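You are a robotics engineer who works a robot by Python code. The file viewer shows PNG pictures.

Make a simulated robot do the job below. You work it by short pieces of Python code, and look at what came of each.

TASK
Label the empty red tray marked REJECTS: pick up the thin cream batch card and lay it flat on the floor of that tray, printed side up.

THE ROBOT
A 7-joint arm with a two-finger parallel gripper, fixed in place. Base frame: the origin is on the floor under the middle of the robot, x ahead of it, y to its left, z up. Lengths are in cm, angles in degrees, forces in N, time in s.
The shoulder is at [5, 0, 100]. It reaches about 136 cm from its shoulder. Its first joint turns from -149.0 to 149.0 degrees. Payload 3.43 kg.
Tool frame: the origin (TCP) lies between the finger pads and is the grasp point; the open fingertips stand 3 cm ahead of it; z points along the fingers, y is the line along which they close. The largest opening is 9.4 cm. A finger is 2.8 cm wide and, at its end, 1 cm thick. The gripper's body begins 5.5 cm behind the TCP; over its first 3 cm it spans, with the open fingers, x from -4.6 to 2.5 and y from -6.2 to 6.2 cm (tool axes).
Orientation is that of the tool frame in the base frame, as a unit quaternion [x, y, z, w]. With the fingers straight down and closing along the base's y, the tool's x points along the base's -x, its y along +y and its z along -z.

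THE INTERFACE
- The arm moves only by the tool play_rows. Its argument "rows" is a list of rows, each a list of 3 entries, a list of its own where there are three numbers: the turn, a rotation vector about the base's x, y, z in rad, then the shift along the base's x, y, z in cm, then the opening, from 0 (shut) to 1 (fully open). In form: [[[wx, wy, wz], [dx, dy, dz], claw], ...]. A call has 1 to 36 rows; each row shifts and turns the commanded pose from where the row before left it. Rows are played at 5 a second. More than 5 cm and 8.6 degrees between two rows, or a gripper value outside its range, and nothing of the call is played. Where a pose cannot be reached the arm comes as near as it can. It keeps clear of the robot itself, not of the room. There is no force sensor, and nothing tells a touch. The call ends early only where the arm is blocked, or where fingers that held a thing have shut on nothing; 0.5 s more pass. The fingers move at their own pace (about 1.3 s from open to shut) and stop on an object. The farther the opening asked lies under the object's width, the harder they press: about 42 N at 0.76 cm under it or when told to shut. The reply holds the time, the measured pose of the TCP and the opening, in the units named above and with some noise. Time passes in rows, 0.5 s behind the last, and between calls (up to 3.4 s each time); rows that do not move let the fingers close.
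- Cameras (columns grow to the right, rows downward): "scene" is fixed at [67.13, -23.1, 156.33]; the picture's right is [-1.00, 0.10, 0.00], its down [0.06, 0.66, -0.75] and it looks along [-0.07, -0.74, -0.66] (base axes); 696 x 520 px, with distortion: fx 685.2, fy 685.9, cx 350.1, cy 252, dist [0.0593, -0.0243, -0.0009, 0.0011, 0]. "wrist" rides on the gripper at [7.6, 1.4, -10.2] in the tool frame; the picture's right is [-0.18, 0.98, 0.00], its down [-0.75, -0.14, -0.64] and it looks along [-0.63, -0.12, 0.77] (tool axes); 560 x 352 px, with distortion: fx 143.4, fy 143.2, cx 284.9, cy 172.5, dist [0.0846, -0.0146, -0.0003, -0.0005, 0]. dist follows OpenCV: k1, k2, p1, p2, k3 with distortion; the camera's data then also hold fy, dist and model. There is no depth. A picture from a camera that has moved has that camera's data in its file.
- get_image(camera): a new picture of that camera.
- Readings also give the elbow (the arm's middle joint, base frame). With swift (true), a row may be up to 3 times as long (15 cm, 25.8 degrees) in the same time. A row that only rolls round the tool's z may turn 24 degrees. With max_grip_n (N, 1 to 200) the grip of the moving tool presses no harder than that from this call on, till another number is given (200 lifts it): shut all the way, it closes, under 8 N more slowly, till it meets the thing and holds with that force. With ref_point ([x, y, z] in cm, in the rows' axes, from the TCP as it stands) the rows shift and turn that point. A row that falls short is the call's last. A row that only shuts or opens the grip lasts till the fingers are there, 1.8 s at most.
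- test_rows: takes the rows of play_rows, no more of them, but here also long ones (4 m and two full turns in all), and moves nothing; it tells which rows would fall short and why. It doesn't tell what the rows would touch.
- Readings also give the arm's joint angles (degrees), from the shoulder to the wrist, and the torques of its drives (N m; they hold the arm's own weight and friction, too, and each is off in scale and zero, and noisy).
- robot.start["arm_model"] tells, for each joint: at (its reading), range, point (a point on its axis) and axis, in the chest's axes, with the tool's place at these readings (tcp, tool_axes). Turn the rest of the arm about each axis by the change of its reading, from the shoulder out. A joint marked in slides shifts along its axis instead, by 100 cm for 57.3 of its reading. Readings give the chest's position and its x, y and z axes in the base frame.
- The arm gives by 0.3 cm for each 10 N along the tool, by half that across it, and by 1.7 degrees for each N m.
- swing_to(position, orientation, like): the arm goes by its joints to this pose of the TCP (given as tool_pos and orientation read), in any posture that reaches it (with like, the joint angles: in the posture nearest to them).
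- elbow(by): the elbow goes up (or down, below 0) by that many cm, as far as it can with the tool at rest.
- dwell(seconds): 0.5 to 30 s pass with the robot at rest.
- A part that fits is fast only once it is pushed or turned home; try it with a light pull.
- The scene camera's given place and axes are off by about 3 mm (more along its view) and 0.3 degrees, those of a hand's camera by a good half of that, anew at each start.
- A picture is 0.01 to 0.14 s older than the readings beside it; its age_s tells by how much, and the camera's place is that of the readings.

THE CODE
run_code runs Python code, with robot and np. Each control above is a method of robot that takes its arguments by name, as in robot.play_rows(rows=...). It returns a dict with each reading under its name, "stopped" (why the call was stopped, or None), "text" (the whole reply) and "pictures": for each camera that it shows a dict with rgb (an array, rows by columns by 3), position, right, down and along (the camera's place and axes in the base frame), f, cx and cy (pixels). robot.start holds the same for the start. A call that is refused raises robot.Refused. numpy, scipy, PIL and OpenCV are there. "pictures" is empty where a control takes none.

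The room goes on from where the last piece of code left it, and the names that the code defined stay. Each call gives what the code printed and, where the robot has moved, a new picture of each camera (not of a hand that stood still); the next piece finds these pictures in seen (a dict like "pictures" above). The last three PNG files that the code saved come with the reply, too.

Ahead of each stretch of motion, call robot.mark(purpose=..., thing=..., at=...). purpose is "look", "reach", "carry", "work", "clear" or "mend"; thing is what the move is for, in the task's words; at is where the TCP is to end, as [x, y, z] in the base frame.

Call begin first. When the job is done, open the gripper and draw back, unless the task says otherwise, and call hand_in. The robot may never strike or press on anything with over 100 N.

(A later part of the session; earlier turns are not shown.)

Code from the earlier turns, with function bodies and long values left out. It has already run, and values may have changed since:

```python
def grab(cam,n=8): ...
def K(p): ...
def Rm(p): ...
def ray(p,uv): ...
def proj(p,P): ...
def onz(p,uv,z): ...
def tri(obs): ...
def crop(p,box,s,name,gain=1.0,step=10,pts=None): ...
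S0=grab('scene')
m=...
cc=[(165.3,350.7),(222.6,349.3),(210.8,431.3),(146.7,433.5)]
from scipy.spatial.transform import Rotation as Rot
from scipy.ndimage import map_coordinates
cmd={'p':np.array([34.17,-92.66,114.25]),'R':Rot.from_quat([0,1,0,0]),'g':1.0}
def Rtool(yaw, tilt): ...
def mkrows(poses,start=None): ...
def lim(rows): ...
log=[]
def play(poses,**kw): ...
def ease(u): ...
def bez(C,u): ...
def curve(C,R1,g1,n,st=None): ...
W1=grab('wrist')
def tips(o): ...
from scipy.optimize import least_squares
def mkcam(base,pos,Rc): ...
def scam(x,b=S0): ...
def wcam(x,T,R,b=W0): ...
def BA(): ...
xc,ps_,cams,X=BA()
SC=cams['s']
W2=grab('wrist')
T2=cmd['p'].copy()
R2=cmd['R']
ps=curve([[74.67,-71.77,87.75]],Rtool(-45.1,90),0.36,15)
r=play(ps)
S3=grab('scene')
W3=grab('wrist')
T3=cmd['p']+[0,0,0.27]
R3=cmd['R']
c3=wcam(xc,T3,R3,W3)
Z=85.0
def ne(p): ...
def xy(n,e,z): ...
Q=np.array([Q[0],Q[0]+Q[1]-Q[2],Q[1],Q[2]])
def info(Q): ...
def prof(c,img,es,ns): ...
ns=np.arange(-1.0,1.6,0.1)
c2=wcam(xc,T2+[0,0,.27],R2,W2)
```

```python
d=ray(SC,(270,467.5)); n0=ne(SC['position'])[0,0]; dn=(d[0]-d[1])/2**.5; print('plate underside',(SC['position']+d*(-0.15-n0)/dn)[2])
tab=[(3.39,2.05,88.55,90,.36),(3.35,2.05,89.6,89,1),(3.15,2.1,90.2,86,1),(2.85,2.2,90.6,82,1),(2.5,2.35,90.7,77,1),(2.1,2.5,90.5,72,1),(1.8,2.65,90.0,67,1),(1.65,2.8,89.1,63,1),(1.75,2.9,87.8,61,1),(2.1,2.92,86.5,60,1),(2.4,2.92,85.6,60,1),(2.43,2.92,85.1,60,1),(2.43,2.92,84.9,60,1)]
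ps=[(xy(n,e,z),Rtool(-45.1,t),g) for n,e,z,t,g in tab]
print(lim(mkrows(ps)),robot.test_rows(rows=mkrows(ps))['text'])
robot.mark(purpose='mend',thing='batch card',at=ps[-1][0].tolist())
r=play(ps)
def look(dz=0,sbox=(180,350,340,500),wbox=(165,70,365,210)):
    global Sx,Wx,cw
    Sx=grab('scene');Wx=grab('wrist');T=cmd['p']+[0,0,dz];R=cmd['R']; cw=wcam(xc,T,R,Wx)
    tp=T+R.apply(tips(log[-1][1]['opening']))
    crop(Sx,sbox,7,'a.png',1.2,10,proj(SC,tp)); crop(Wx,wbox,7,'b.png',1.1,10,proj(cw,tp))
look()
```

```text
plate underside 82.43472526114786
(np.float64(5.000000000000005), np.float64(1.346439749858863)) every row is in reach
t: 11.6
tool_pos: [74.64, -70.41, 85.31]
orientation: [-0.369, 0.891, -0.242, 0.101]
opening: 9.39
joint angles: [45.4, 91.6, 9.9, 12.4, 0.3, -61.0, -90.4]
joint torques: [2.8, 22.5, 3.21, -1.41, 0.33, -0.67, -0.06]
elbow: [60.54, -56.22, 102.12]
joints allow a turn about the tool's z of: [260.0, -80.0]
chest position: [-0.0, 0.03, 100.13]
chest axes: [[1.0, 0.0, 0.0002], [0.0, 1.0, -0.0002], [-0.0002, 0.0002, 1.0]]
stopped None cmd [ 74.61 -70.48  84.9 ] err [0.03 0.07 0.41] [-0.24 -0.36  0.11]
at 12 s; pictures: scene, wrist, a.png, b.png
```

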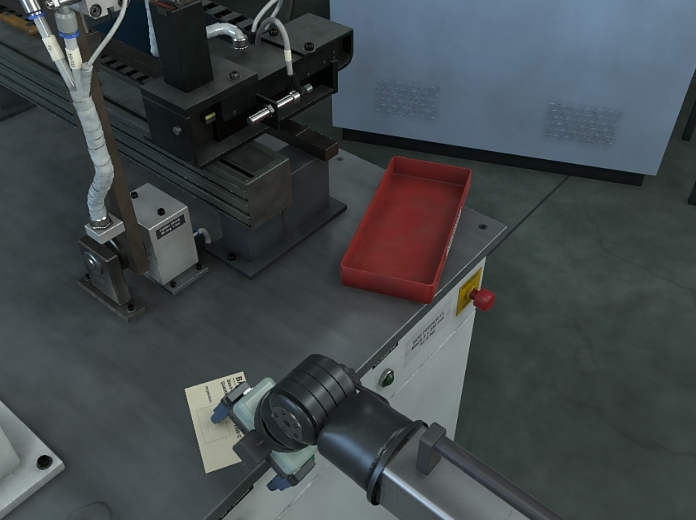

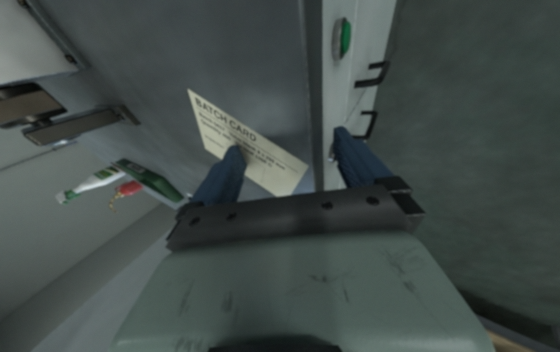

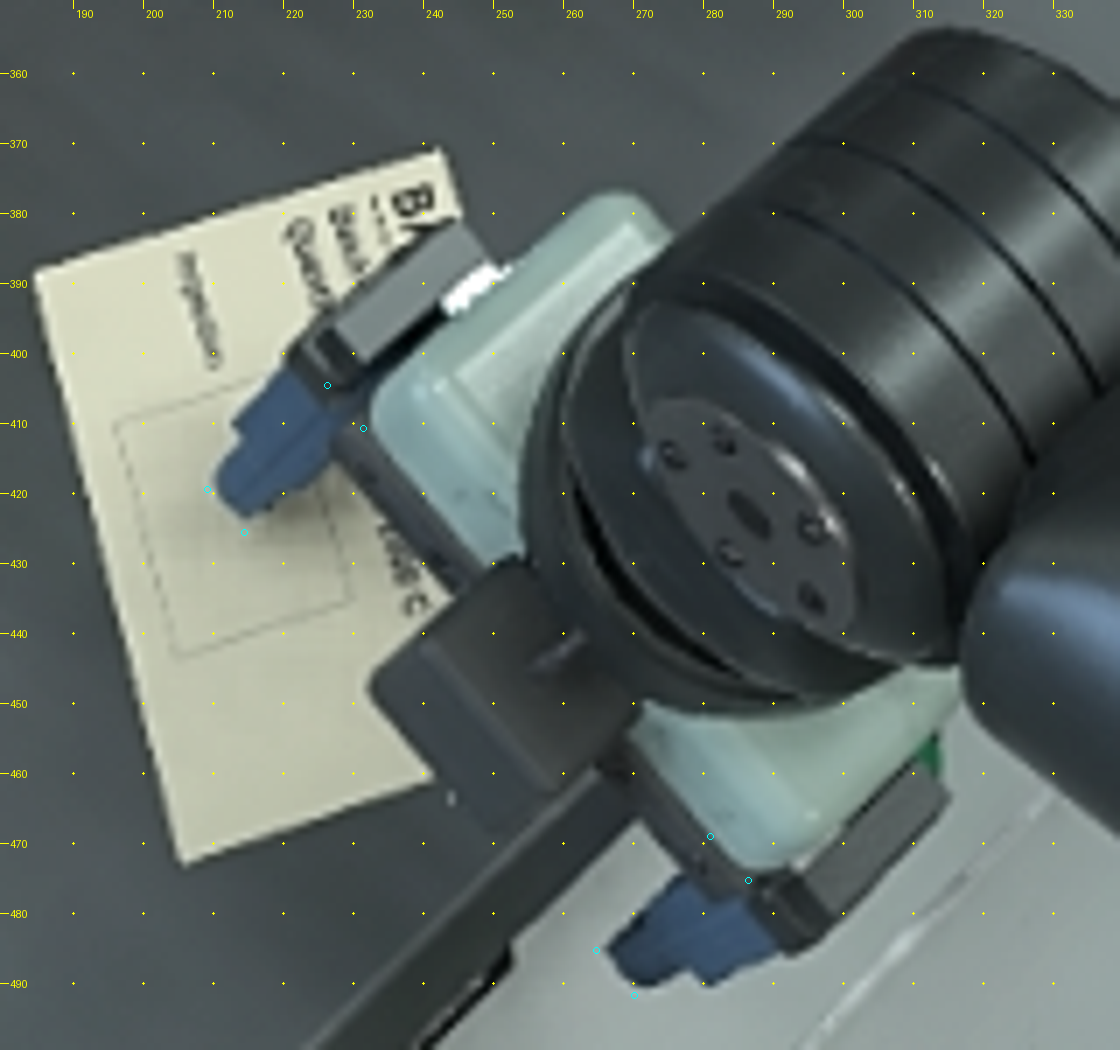

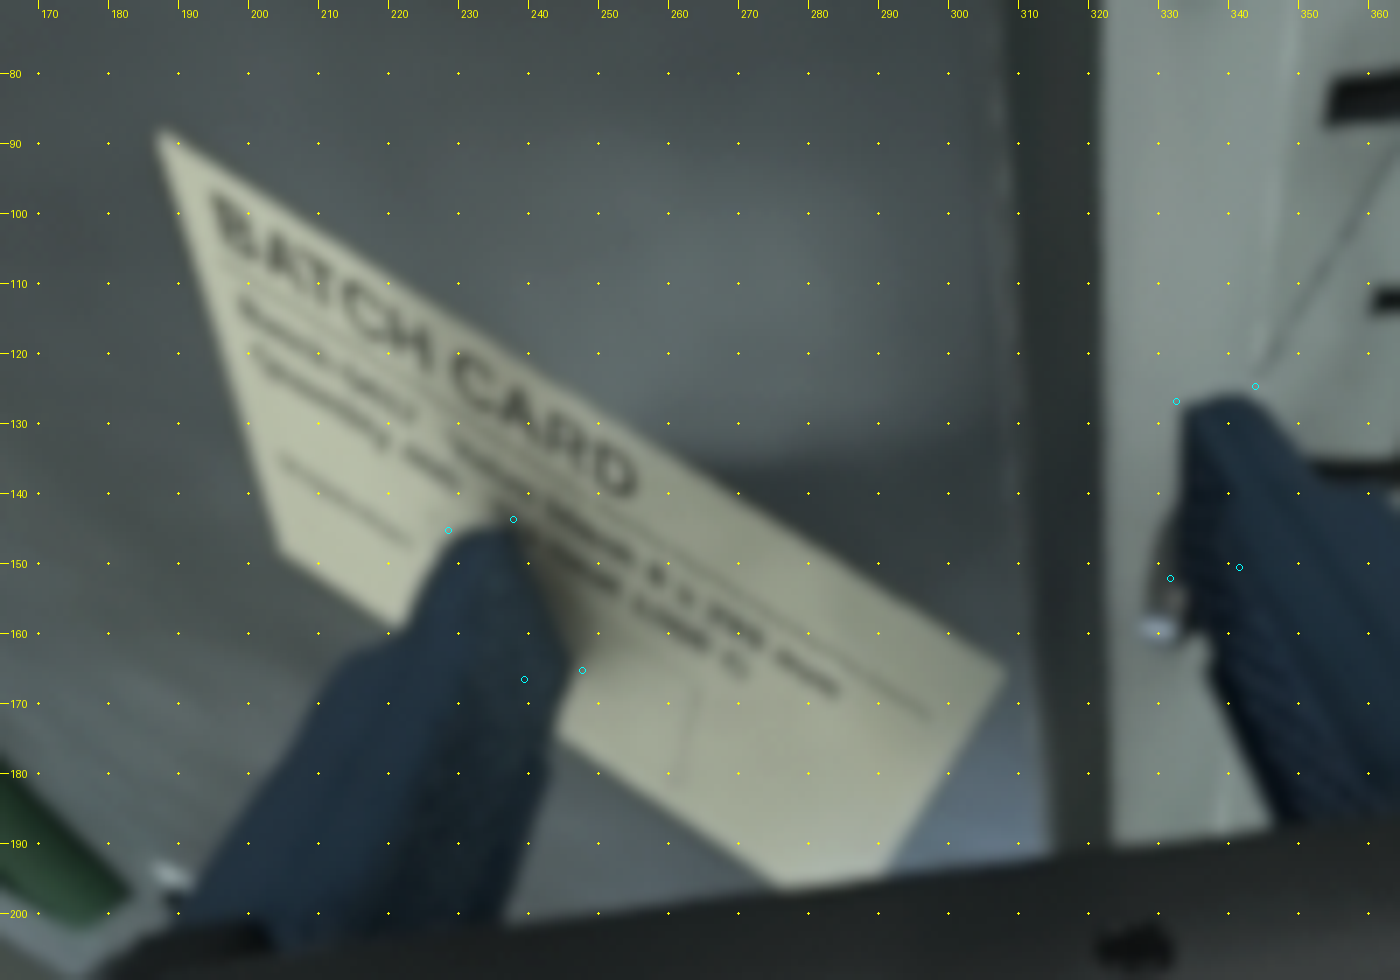

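```python
tg=xy(2.43-5.7,2.92,84.95)
robot.mark(purpose='work',thing='batch card',at=tg.tolist())
r=play(curve([tg],cmd['R'],1,8))
look(0.3,(190,370,350,520),(175,70,365,210))
```

```text
t: 13.6
tool_pos: [70.43, -66.44, 85.12]
orientation: [-0.369, 0.891, -0.245, 0.1]
opening: 9.39
joint angles: [45.5, 91.6, 8.2, 10.8, 0.3, -60.9, -90.5]
joint torques: [2.0, 22.46, 2.03, -3.8, 0.25, -0.82, 0.15]
elbow: [56.17, -52.16, 102.18]
joints allow a turn about the tool's z of: [260.0, -80.0]
chest position: [0.01, 0.02, 100.13]
chest axes: [[1.0, 0.0, 0.0001], [0.0, 1.0, -0.0001], [-0.0001, 0.0001, 1.0]]
stopped None cmd [ 70.58 -66.45  84.95] err [-0.15  0.01  0.17] [-0.59 -0.38  0.05]
at 14 s; pictures: scene, wrist, a.png, b.png
```

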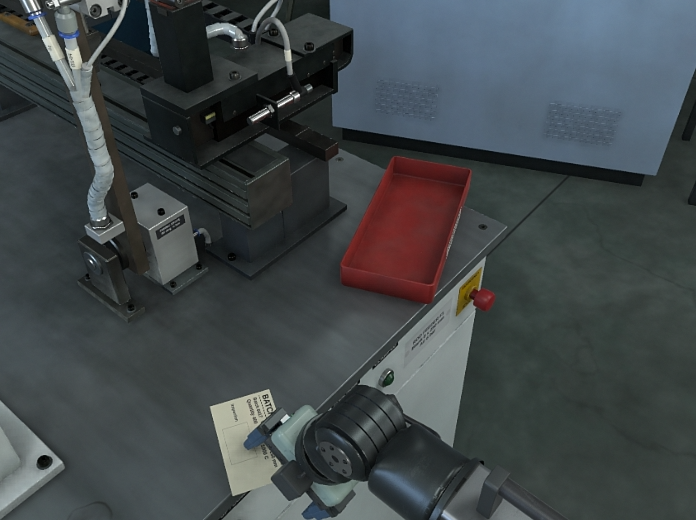

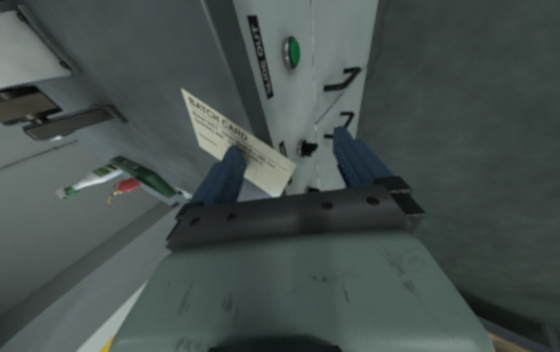

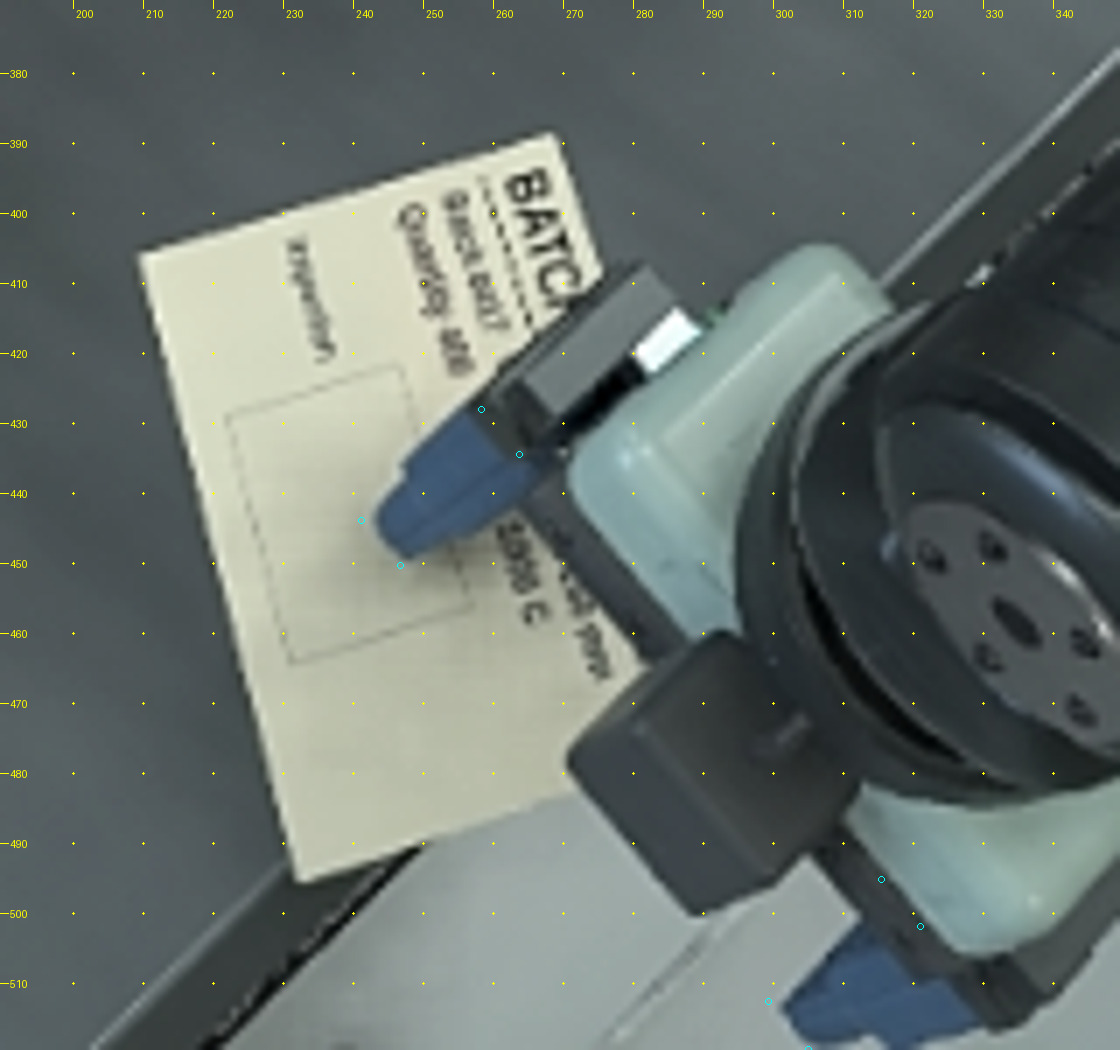

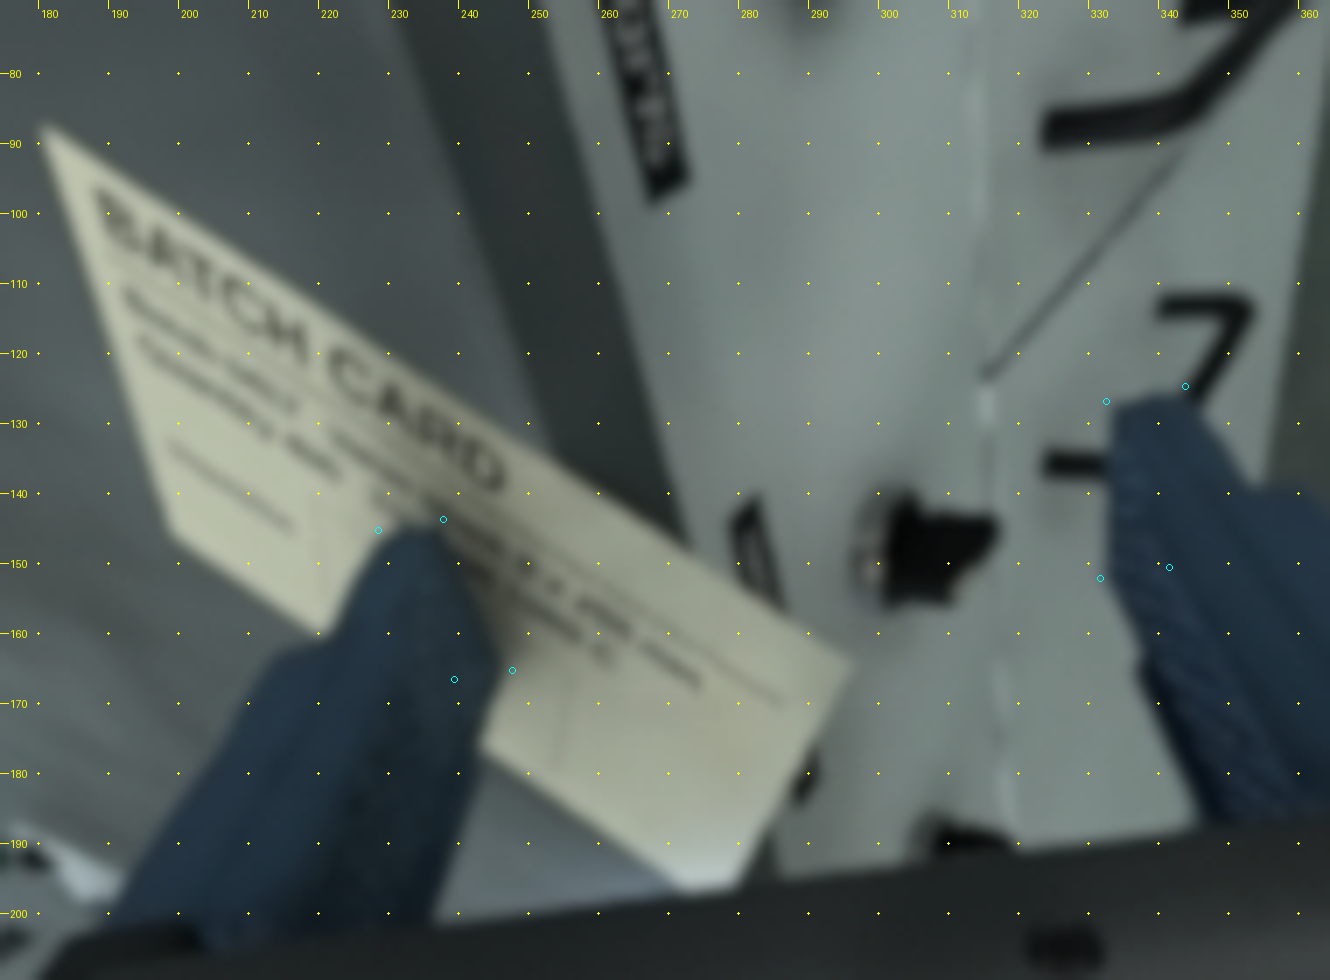

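```python
Q=np.array([onz(SC,c,Z) for c in [(209.2,405.9),(268.6,388.4),(232,495.8)]]); Q=np.array([Q[0],Q[1],Q[1]+Q[2]-Q[0],Q[2]]); info(Q)
print(ne(np.array([onz(cw,c,Z) for c in [(199,146.5),(180,86.5),(296.3,164)]])))
for c in [(299,148),(317,144)]:
    d=ray(cw,c); print(ne(onz(cw,c,73.2)))
```

```text
[[ 80.28 -76.14  85.  ]
 [ 72.92 -78.11  85.  ]
 [ 69.63 -65.8   85.  ]
 [ 76.99 -63.83  85.  ]] 
ne [[10.45  2.93]
 [ 6.63 -3.67]
 [-4.4   2.71]
 [-0.59  9.3 ]] 
centre [ 74.95 -70.97  85.  ] [[3.02 2.82]] axis 104.97255277229938 [ 7.62 12.74  7.62 12.74]
[[10.36  2.93]
 [ 6.51 -3.67]
 [-4.19  2.73]]
[[2.1  9.18]]
[[-1.4   7.95]]
at 14 s; pictures: none, as the robot has not moved
```

```python
am=robot.start['arm_model']
def fk(q):
    p=np.array(am['tcp'],float); R=Rot.from_matrix(np.array(am['tool_axes']).T)
    for i in range(6,-1,-1):
        d=q[i]-am['at'][i]; a=np.array(am['axis'][i]); o=np.array(am['point'][i])
        if am['slides'][i]: p=p+a*d*100/57.3
        else:
            r=Rot.from_rotvec(a*np.radians(d)); p=o+r.apply(p-o); R=r*R
    return p+[0,0,100],R
def ik(p,R,q0):
    q0=np.array(q0,float)
    def f(q):
        a,b=fk(q); return np.r_[a-p,np.degrees((b*R.inv()).as_rotvec()),(q-q0)*1e-3]
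    return least_squares(f,q0).x
def fromC(C,yaw,t,g): R=Rtool(yaw,t); return (np.array(C)-R.apply([0,0,3]),R,g)
R60=cmd['R']
ps=[(xy(-3.27-d,2.92,z),R60,1) for d,z in [(.3,84.95),(.9,84.95),(1.3,84.95),(1.3,85.5),(1.3,86.3)]]
C0=ps[-1][0]+R60.apply([0,0,3]); C1=xy(-1.75,4.05,85.02)
N=13
for i in range(1,N+1):
    u=ease(i/N); ps.append(fromC(C0+(C1-C0)*u,-45.1+(-75+45.1)*u,60*(1-u),1-0.66*u))
q=log[-1][1]['joint angles']
for p,R,g in ps: q=ik(p,R,q); print(q.round(0),ne(p),p[2].round(1),round(g,2))
print(lim(mkrows(ps)),robot.test_rows(rows=mkrows(ps))['text'])
TR=np.array([onz(SC,m[k][0],88.7) for k in('trayNL','trayNR','trayFR','trayFL')]); print(TR,[X[k] for k in('trayNL','trayNR','trayFR','trayFL')])
for C,y,t in [([62,-85,98],-95,20),([51,-103,91],-113,35),([51,-103,87.5],-113,60)]:
    p,R,_=fromC(C,y,t,0); q=ik(p,R,q); print(q.round(0))
```

```text
[ 45.  92.   8.  11.   0. -62. -90.] [[-3.57  2.92]] 85.0 1
[ 45.  92.   8.  11.   0. -62. -90.] [[-4.17  2.92]] 85.0 1
[ 45.  92.   8.  10.   0. -62. -90.] [[-4.57  2.92]] 85.0 1
[ 45.  92.   8.  10.   0. -62. -90.] [[-4.57  2.92]] 85.5 1
[ 45.  93.   8.  11.   0. -63. -90.] [[-4.57  2.92]] 86.3 1
[ 45.  92.   8.  10.  -0. -61. -90.] [[-4.59  2.95]] 86.3 0.99
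[ 45.  92.   8.  10.  -1. -58. -88.] [[-4.65  3.05]] 86.3 0.96
[ 45.  91.   7.  10.  -3. -53. -84.] [[-4.74  3.2 ]] 86.2 0.91
[ 44.  90.   7.   9.  -7. -47. -79.] [[-4.82  3.42]] 86.2 0.85
[ 43.  89.   6.   9. -14. -41. -71.] [[-4.89  3.69]] 86.1 0.78
[ 42.  88.   6.   9. -25. -35. -60.] [[-4.92  4.  ]] 85.9 0.71
[ 40.  86.   6.   8. -40. -30. -44.] [[-4.9   4.32]] 85.8 0.63
[ 39.  84.   6.   8. -59. -29. -25.] [[-4.84  4.65]] 85.6 0.56
[ 38.  82.   6.   9. -76. -30.  -8.] [[-4.73  4.95]] 85.4 0.49
[ 37.  81.   6.   9. -89. -34.   4.] [[-4.6  5.2]] 85.3 0.43
[ 36.  80.   6.   9. -97. -37.  12.] [[-4.47  5.39]] 85.1 0.38
[  36.   79.    6.    9. -102.  -39.   16.] [[-4.38  5.51]] 85.1 0.35
[  36.   79.    7.    9. -103.  -40.   17.] [[-4.35  5.55]] 85.0 0.34
(np.float64(7.718894568372079), np.float64(0.7999999999999972)) every row is in reach
[[  62.24  -96.48   88.7 ]
 [  49.66  -90.93   88.7 ]
 [  38.01 -118.42   88.7 ]
 [  50.68 -123.74   88.7 ]] [array([ 62.22, -96.47,  88.67]), array([ 49.66, -91.02,  88.64]), array([  38.18, -117.96,   89.07]), array([  50.68, -123.59,   88.76])]
[ 47.  94.   9.  12. -61. -53. -22.]
[ 58.  92.  13.  16. -49. -63. -24.]
[ 61.  94.  15.  17. -24. -76. -36.]
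at 14 s; pictures: scene, wrist
```

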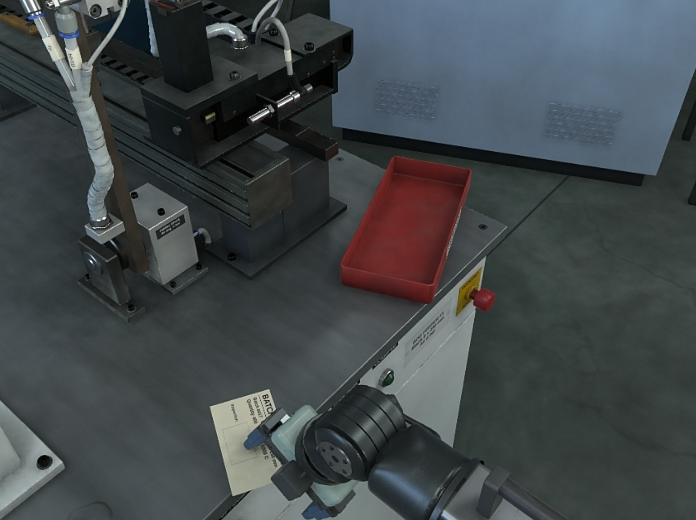

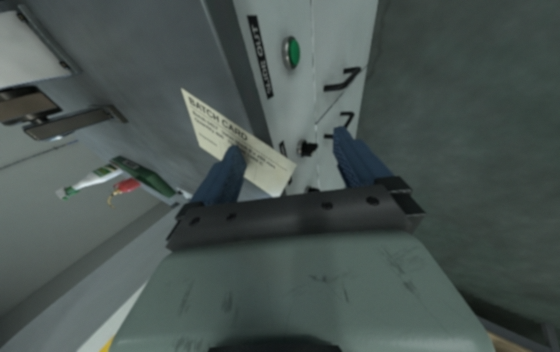

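```python
robot.mark(purpose='work',thing='batch card',at=ps[4][0].tolist())
r=play(ps[:5])
C1=xy(-1.8,4.05,85.15); N=16
ps2=[fromC(C0+(C1-C0)*ease(i/N),-45.1+(-75+45.1)*ease(i/N),60*(1-ease(i/N)),1-0.66*ease(i/N)) for i in range(1,N+1)]
robot.mark(purpose='reach',thing='batch card',at=ps2[-1][0].tolist())
if r['stopped'] is None: r=play(ps2)
look(0,(190,370,350,520),(190,90,370,210))
```

```text
t: 15.0
tool_pos: [69.58, -65.53, 86.39]
orientation: [-0.369, 0.893, -0.238, 0.1]
opening: 9.39
joint angles: [45.5, 92.6, 8.0, 10.5, 0.4, -62.6, -90.5]
joint torques: [2.08, 27.89, 4.07, -0.62, 0.16, 0.37, -0.04]
elbow: [55.47, -51.41, 103.05]
joints allow a turn about the tool's z of: [260.0, -80.0]
chest position: [0.02, 0.01, 100.13]
chest axes: [[1.0, 0.0, 0.0], [0.0, 1.0, 0.0], [0.0, 0.0, 1.0]]
stopped None cmd [ 69.66 -65.53  86.3 ] err [-0.08 -0.    0.09] [ 0.18 -0.06  0.05]
t: 18.5
tool_pos: [71.65, -63.68, 85.18]
orientation: [0.093, -0.701, 0.701, -0.095]
opening: 3.2
joint angles: [35.9, 78.9, 6.6, 9.0, -103.4, -40.2, 17.5]
joint torques: [1.93, 25.76, -6.24, -7.25, -0.48, -0.47, -0.02]
elbow: [58.47, -38.95, 87.07]
joints allow a turn about the tool's z of: [150.0, -190.0]
chest position: [0.02, 0.01, 100.13]
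chest axes: [[1.0, 0.0, 0.0], [0.0, 1.0, 0.0], [0.0, 0.0, 1.0]]
stopped None cmd [ 71.64 -63.79  85.15] err [0.01 0.11 0.03] [ 0.02 -0.16  0.27]
at 18 s; pictures: scene, wrist, a.png, b.png
```

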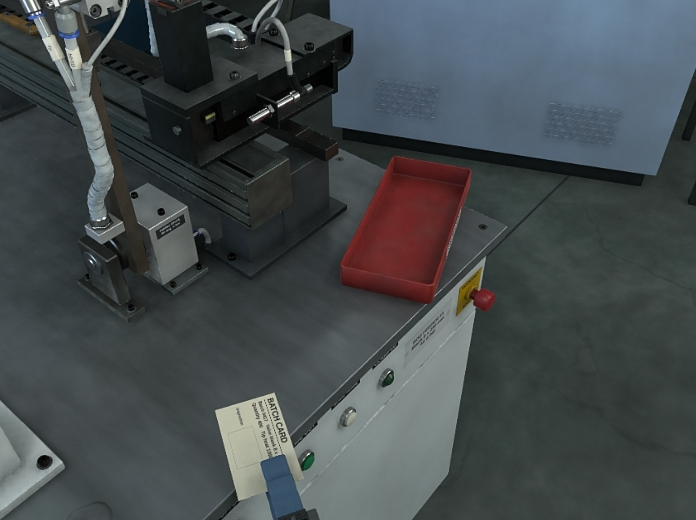

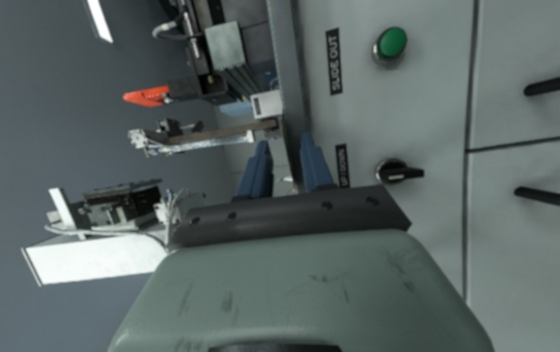

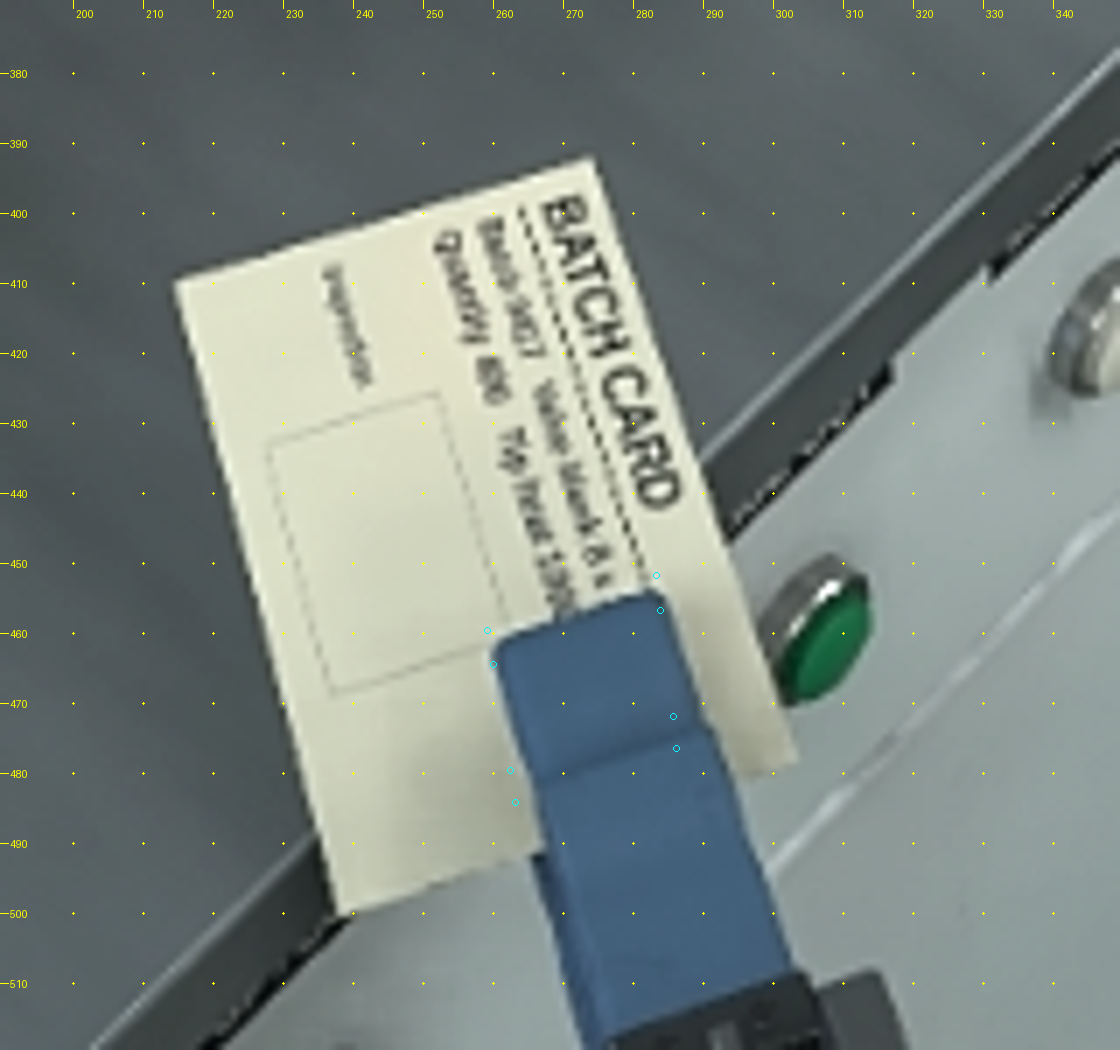

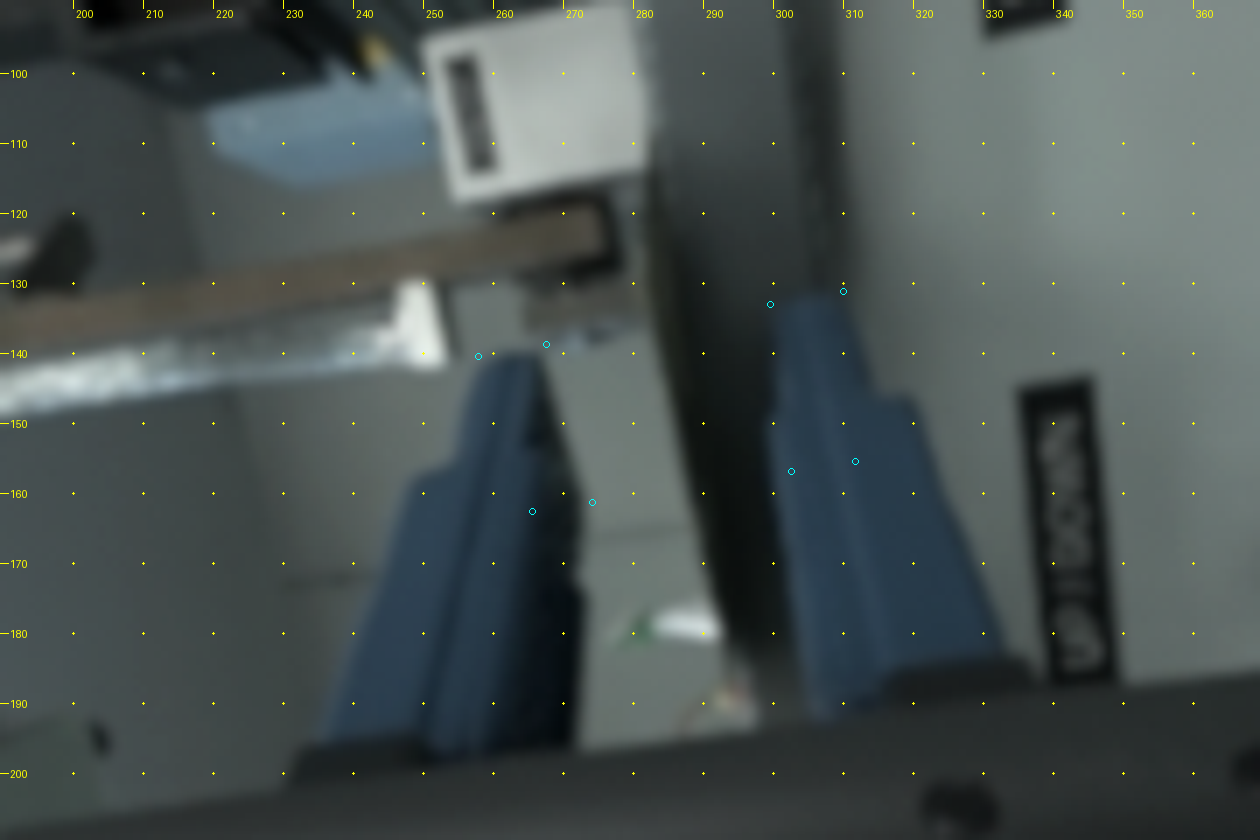

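```python
Q=np.array([onz(SC,c,Z) for c in [(214.3,409.7),(274,391.8),(303.8,478),(238,500.5)]]); info(Q)
Qt=cmd['R'].inv().apply(Q-cmd['p']); print(Qt)
crop(Wx,(240,100,340,205),9,'b.png',2.5,10,proj(cw,Q))
# tray floor height from far wall
fw=TR[3]-TR[2]; nrm=np.array([fw[1],-fw[0],0]);nrm/=np.linalg.norm(nrm)
for c in [(396,173.3),(430,179.3),(464,185.2)]:
    d=ray(SC,c); t=((TR[2]-nrm*0.3-SC['position'])@nrm)/(d@nrm); print(SC['position']+t*d)
tc=TR.mean(0); ta=(TR[2]+TR[3]-TR[0]-TR[1])/2; print(tc,np.linalg.norm(ta),np.degrees(np.arctan2(ta[1],ta[0])),np.linalg.norm(fw),nrm)
```

```text
[[ 79.62 -75.51  85.  ]
 [ 72.24 -77.51  85.  ]
 [ 68.95 -65.22  85.  ]
 [ 76.31 -63.21  85.  ]] 
ne [[ 9.53  2.9 ]
 [ 5.73 -3.73]
 [-5.29  2.64]
 [-1.51  9.26]] 
centre [ 74.28 -70.36  85.  ] [[2.12 2.77]] axis 105.00612087226864 [ 7.65 12.73  7.62 12.74]
[[-4.67  0.15 13.39]
 [ 2.97  0.15 13.41]
 [ 2.96  0.15  0.68]
 [-4.66  0.15  0.65]]
[  50.07 -123.16   85.28]
[  44.37 -120.77   85.28]
[  38.8  -118.43   85.31]
[  50.15 -107.39   88.7 ] 29.73556023334741 -112.97147900840115 13.73788548698475 [-0.39 -0.92  0.  ]
at 18 s; pictures: b.png
```

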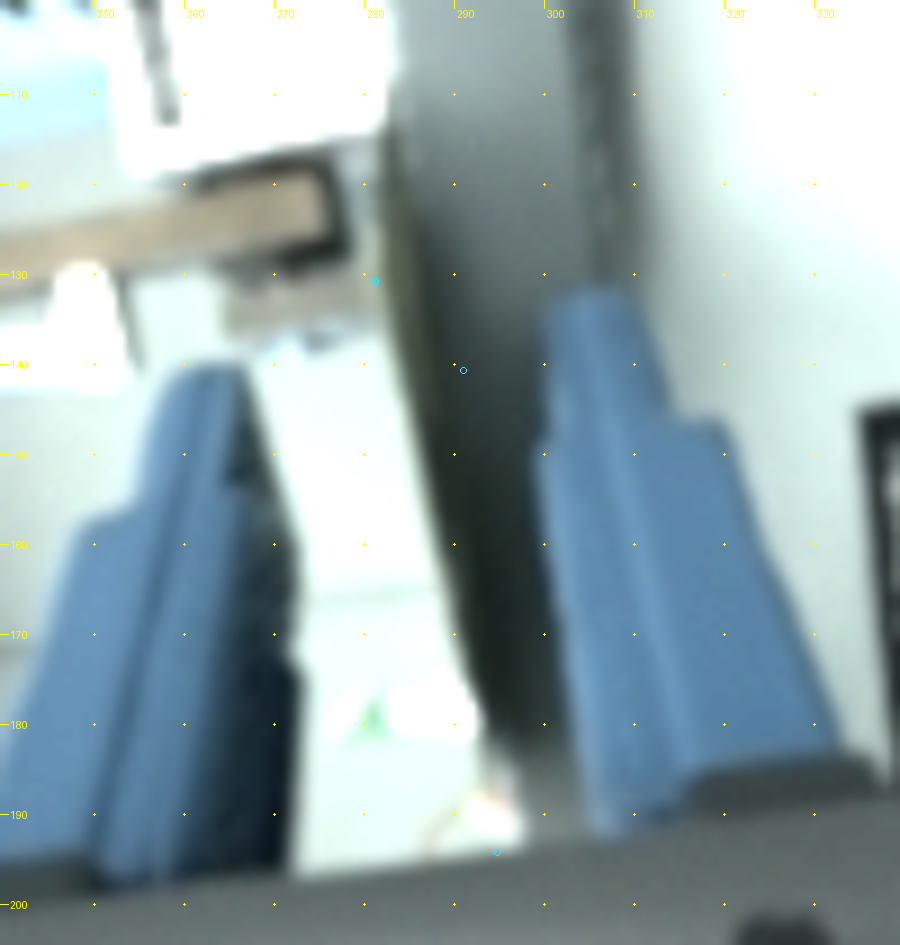

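```python
cT=wcam(xc,np.zeros(3),Rot.identity())
def edge(img,v,u0,u1):
    g=img.astype(float); s=g[v,:,0]+g[v,:,1]
    us=np.arange(u0,u1,0.1); f=map_coordinates(s,[us],order=3); d=np.abs(np.gradient(f)); return us[d.argmax()]
def onx(uv,x):
    d=ray(cT,uv); return cT['position']+d*(x-cT['position'][0])/d[0]
print('W1 opening 3.41')
for v in range(135,192,2):
    u=edge(W1['rgb'],v,297,311); u2=edge(W1['rgb'],v,262,277) if v>141 else 0
    print(v,round(u,1),onx((u,v),1.4),round(u2,1),onx((u2,v),-1.4))
crop(S0,(540,65,625,165),11,'a.png',2.0,10)
crop(W1,(230,125,345,200),11,'b.png',2.2,10)
```

```text
W1 opening 3.41
135 301.6 [1.4  1.76 2.52] 0 [  -1.4  -124.29   53.1 ]
137 301.6 [1.4  1.72 2.12] 0 [  -1.4  -116.03   48.36]
139 301.5 [1.4  1.68 1.75] 0 [  -1.4  -108.8    44.22]
141 301.9 [1.4  1.68 1.37] 0 [  -1.4  -102.42   40.57]
143 302.1 [1.4  1.67 1.01] 266.6 [-1.4  -2.93  7.66]
145 302.3 [1.4  1.65 0.67] 267.3 [-1.4  -2.77  7.05]
147 302.4 [1.4  1.63 0.35] 267.8 [-1.4  -2.65  6.49]
149 301.7 [1.4  1.55 0.05] 268.5 [-1.4  -2.51  5.94]
151 301.1 [ 1.4   1.47 -0.23] 268.8 [-1.4  -2.43  5.43]
153 301.5 [ 1.4   1.48 -0.53] 269.4 [-1.4  -2.31  4.93]
155 301.7 [ 1.4   1.47 -0.81] 270.0 [-1.4  -2.2   4.45]
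157 302.0 [ 1.4   1.47 -1.09] 270.8 [-1.4  -2.06  3.98]
159 302.4 [ 1.4   1.47 -1.35] 271.3 [-1.4  -1.97  3.55]
161 302.8 [ 1.4   1.48 -1.61] 271.9 [-1.4  -1.87  3.12]
163 303.1 [ 1.4   1.47 -1.86] 272.0 [-1.4  -1.83  2.73]
165 303.4 [ 1.4   1.47 -2.09] 272.1 [-1.4  -1.79  2.35]
167 303.6 [ 1.4   1.46 -2.32] 271.5 [-1.4  -1.84  2.01]
169 303.8 [ 1.4   1.45 -2.54] 271.4 [-1.4  -1.82  1.66]
171 303.8 [ 1.4   1.43 -2.75] 271.1 [-1.4  -1.83  1.33]
173 304.2 [ 1.4   1.44 -2.96] 271.1 [-1.4  -1.81  1.  ]
175 304.4 [ 1.4   1.43 -3.16] 272.3 [-1.4  -1.66  0.66]
177 304.8 [ 1.4   1.44 -3.35] 272.4 [-1.4  -1.63  0.35]
179 305.1 [ 1.4   1.43 -3.54] 272.2 [-1.4  -1.63  0.06]
181 305.5 [ 1.4   1.44 -3.72] 271.9 [-1.4  -1.64 -0.22]
183 306.0 [ 1.4   1.45 -3.9 ] 271.9 [-1.4  -1.62 -0.49]
185 306.2 [ 1.4   1.44 -4.07] 271.8 [-1.4  -1.61 -0.76]
187 306.6 [ 1.4   1.45 -4.24] 271.8 [-1.4  -1.59 -1.02]
189 307.0 [ 1.4   1.45 -4.4 ] 271.5 [-1.4  -1.6  -1.26]
191 307.1 [ 1.4   1.44 -4.55] 271.2 [-1.4  -1.61 -1.5 ]
at 18 s; pictures: a.png, b.png
```

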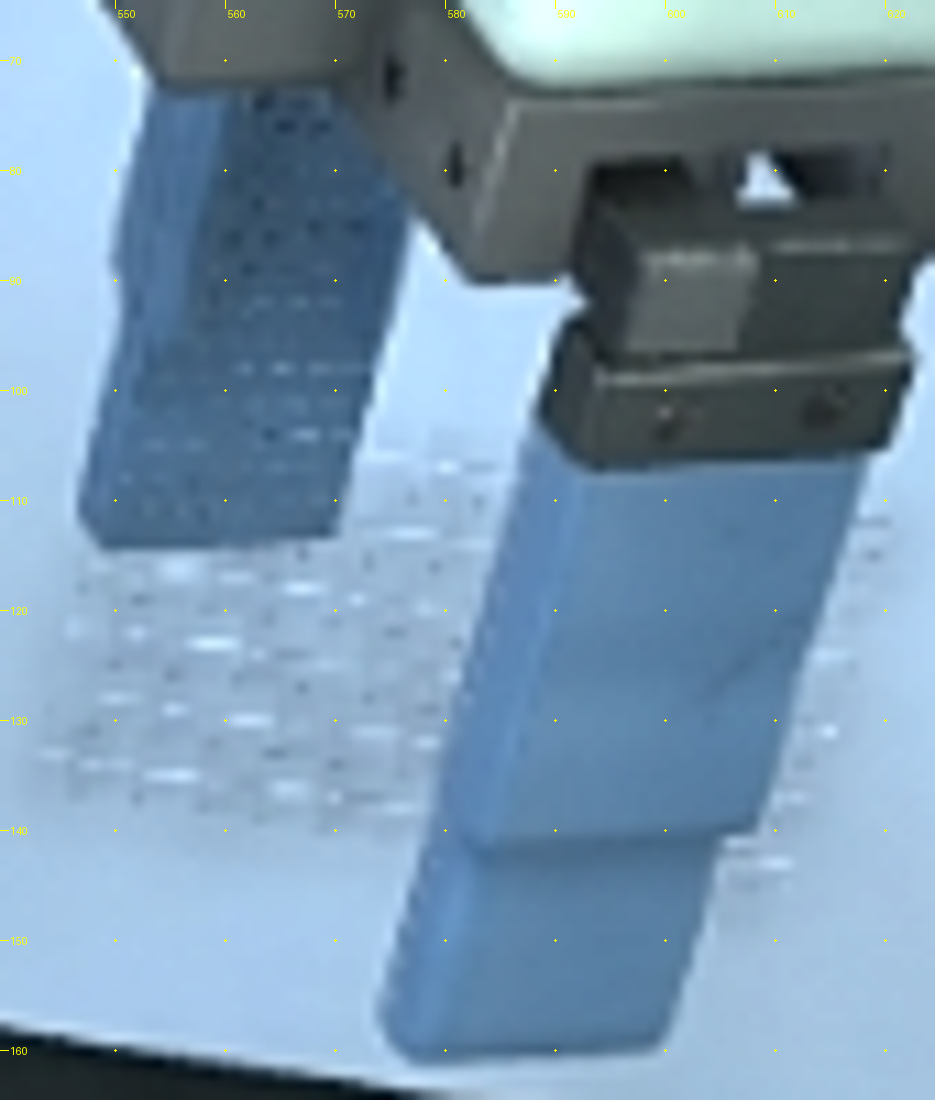

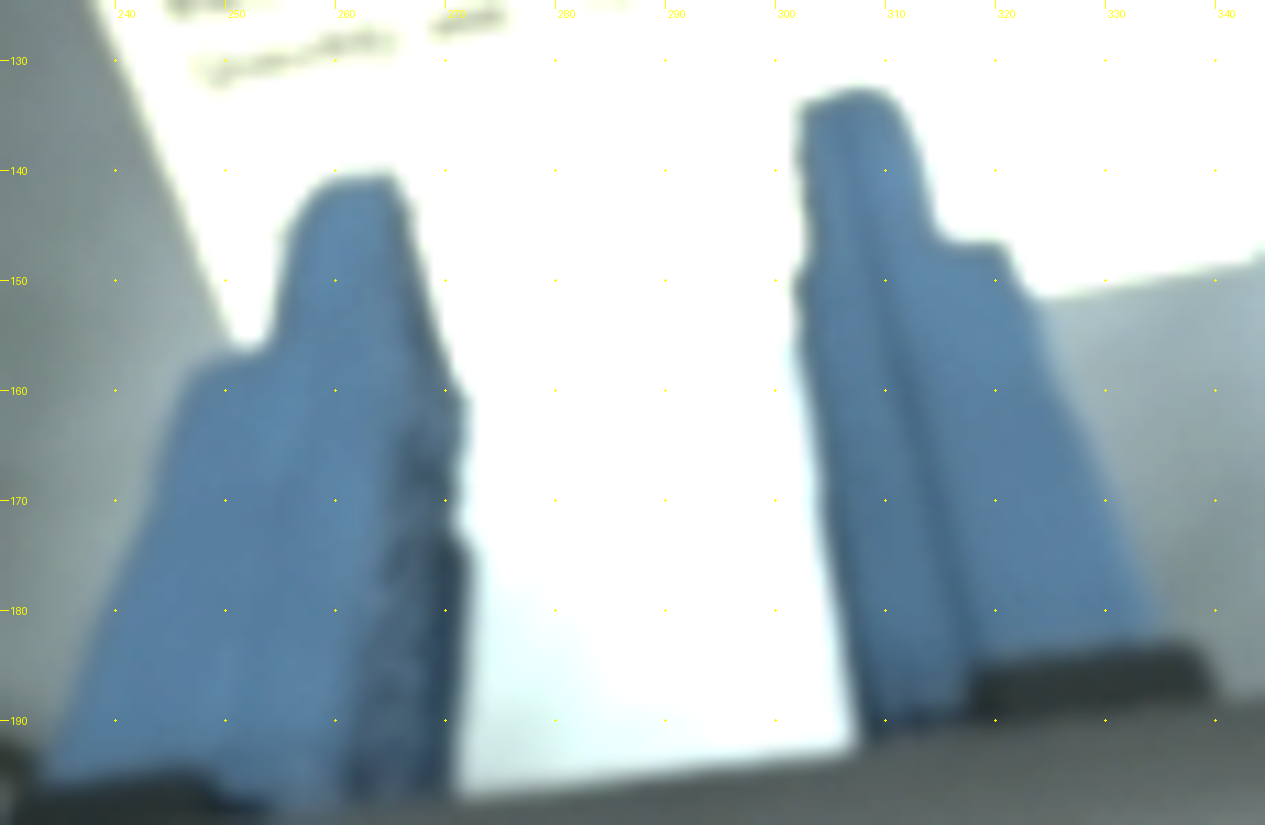

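```python
tg=cmd['p']+cmd['R'].apply([0.8,0.05,0.9]); print(ne(tg+cmd['R'].apply([[-1.4,0,3],[1.4,0,3]])))
robot.mark(purpose='reach',thing='batch card',at=tg.tolist())
ps=curve([tg],cmd['R'],0.34,3); ps.append((tg,cmd['R'],0))
r=play(ps,max_grip_n=15)
Qt=cmd['R'].inv().apply(Q-cmd['p']); Qt[:,1]=0; print(Qt)
look(0,(190,370,350,520),(220,100,350,205))
crop(Wx,(240,100,340,205),9,'b.png',2.2,10)
```

```text
[[-0.72  4.12]
 [-2.12  1.69]]
t: 21.4
tool_pos: [71.2, -64.9, 85.0]
orientation: [-0.09, 0.702, -0.701, 0.093]
opening: 0.45
joint angles: [36.7, 78.9, 6.7, 9.1, -103.6, -39.9, 17.6]
joint torques: [3.15, 26.54, -6.18, -8.53, -0.51, -0.37, -0.07]
elbow: [58.07, -39.61, 87.01]
joints allow a turn about the tool's z of: [150.0, -190.0]
chest position: [0.02, 0.01, 100.13]
chest axes: [[1.0, 0.0, 0.0], [0.0, 1.0, 0.0], [0.0, 0.0, 1.0]]
stopped None cmd [ 71.1  -64.87  85.1 ] err [ 0.1  -0.03 -0.1 ] [ 0.11 -0.23 -0.14]
[[-5.47  0.   12.49]
 [ 2.17  0.   12.51]
 [ 2.16  0.   -0.22]
 [-5.46  0.   -0.25]]
at 21 s; pictures: scene, wrist, a.png, b.png
```

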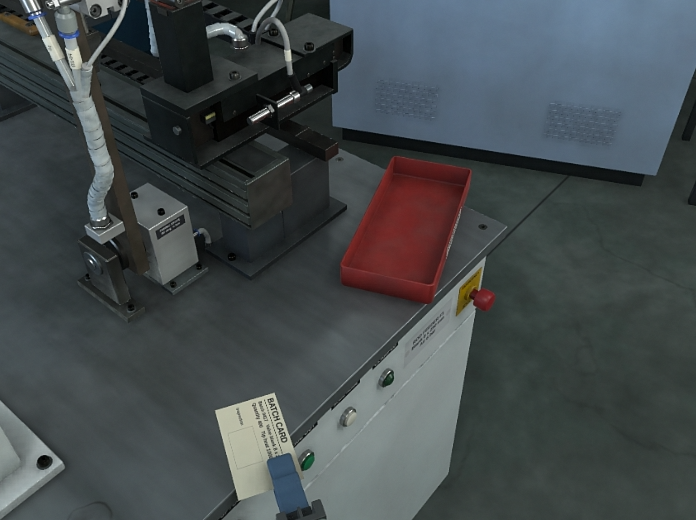

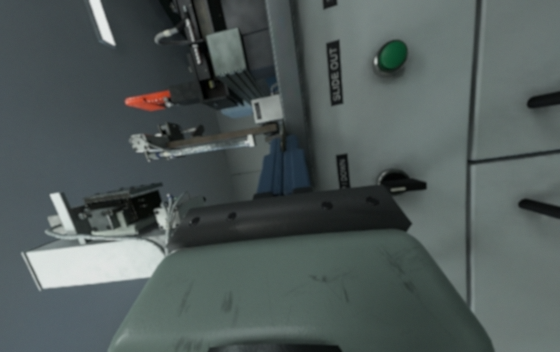

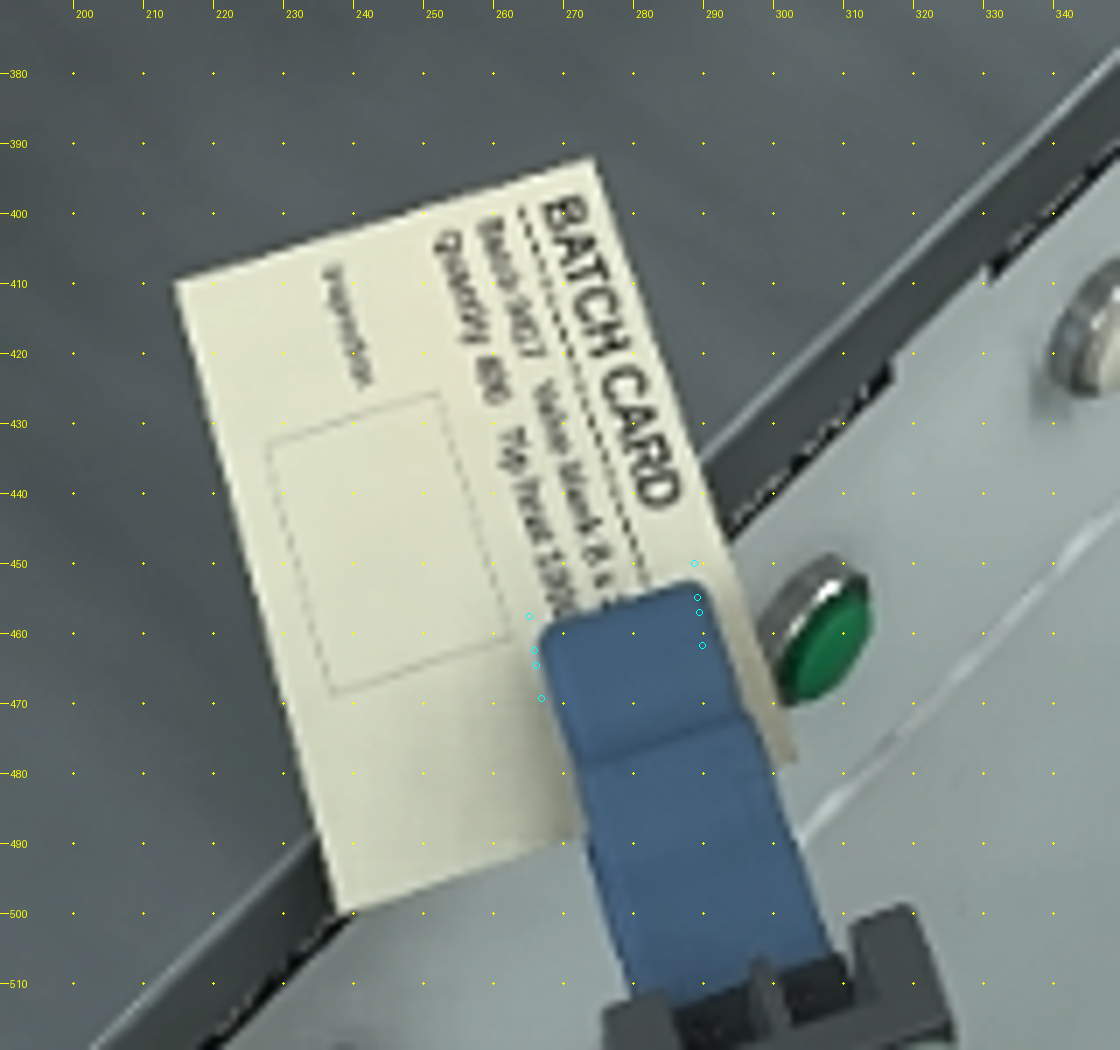

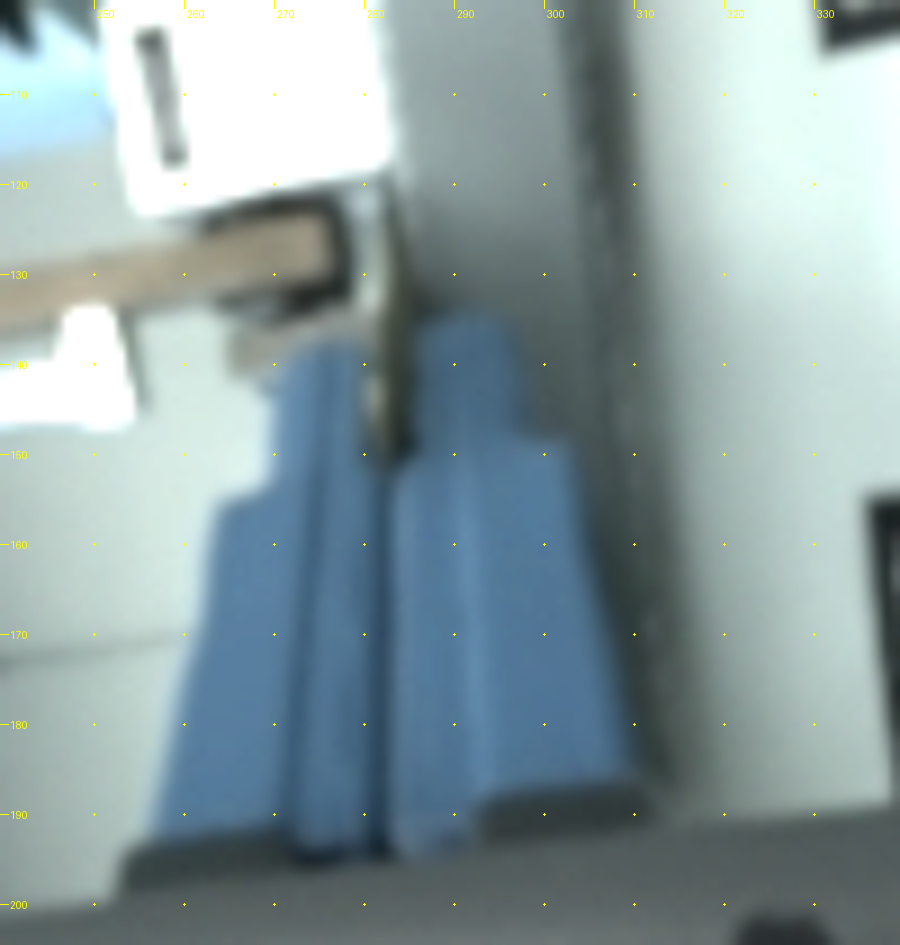

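```python
p0=cmd['p'].copy()
tg=np.array([70.0,-73.0,95.5])
robot.mark(purpose='carry',thing='batch card',at=tg.tolist())
ps=[]
N=8
for i in range(1,N+1):
    u=ease(i/N); ps.append((bez([p0,p0+[0,0,8],tg],u),Rtool(-75-6*u*u,6*u*u),0))
print(lim(mkrows(ps)))
r=play(ps)
look()
Qw=cmd['p']+cmd['R'].apply(Qt)
crop(Sx,(200,270,360,420),7,'a.png',1.2,10,proj(SC,Qw)); crop(Wx,(240,70,340,205),7,'b.png',1.6,10,proj(cw,Qw))
```

```text
(np.float64(2.0755872516263953), np.float64(2.4780978908505618))
t: 23.4
tool_pos: [70.08, -72.79, 95.55]
orientation: [-0.056, 0.742, -0.666, 0.053]
opening: 0.48
joint angles: [40.7, 88.3, 7.9, 10.3, -82.5, -40.5, -4.5]
joint torques: [1.57, 28.19, 1.67, -3.0, -0.52, -0.01, -0.03]
elbow: [59.55, -46.7, 97.77]
joints allow a turn about the tool's z of: [170.0, -160.0]
chest position: [0.02, 0.01, 100.13]
chest axes: [[1.0, 0.0, 0.0], [0.0, 1.0, 0.0], [0.0, 0.0, 1.0]]
stopped None cmd [ 70.  -73.   95.5] err [0.08 0.21 0.05] [ 0.2  -0.2  -0.16]
at 23 s; pictures: scene, wrist, a.png, b.png
```

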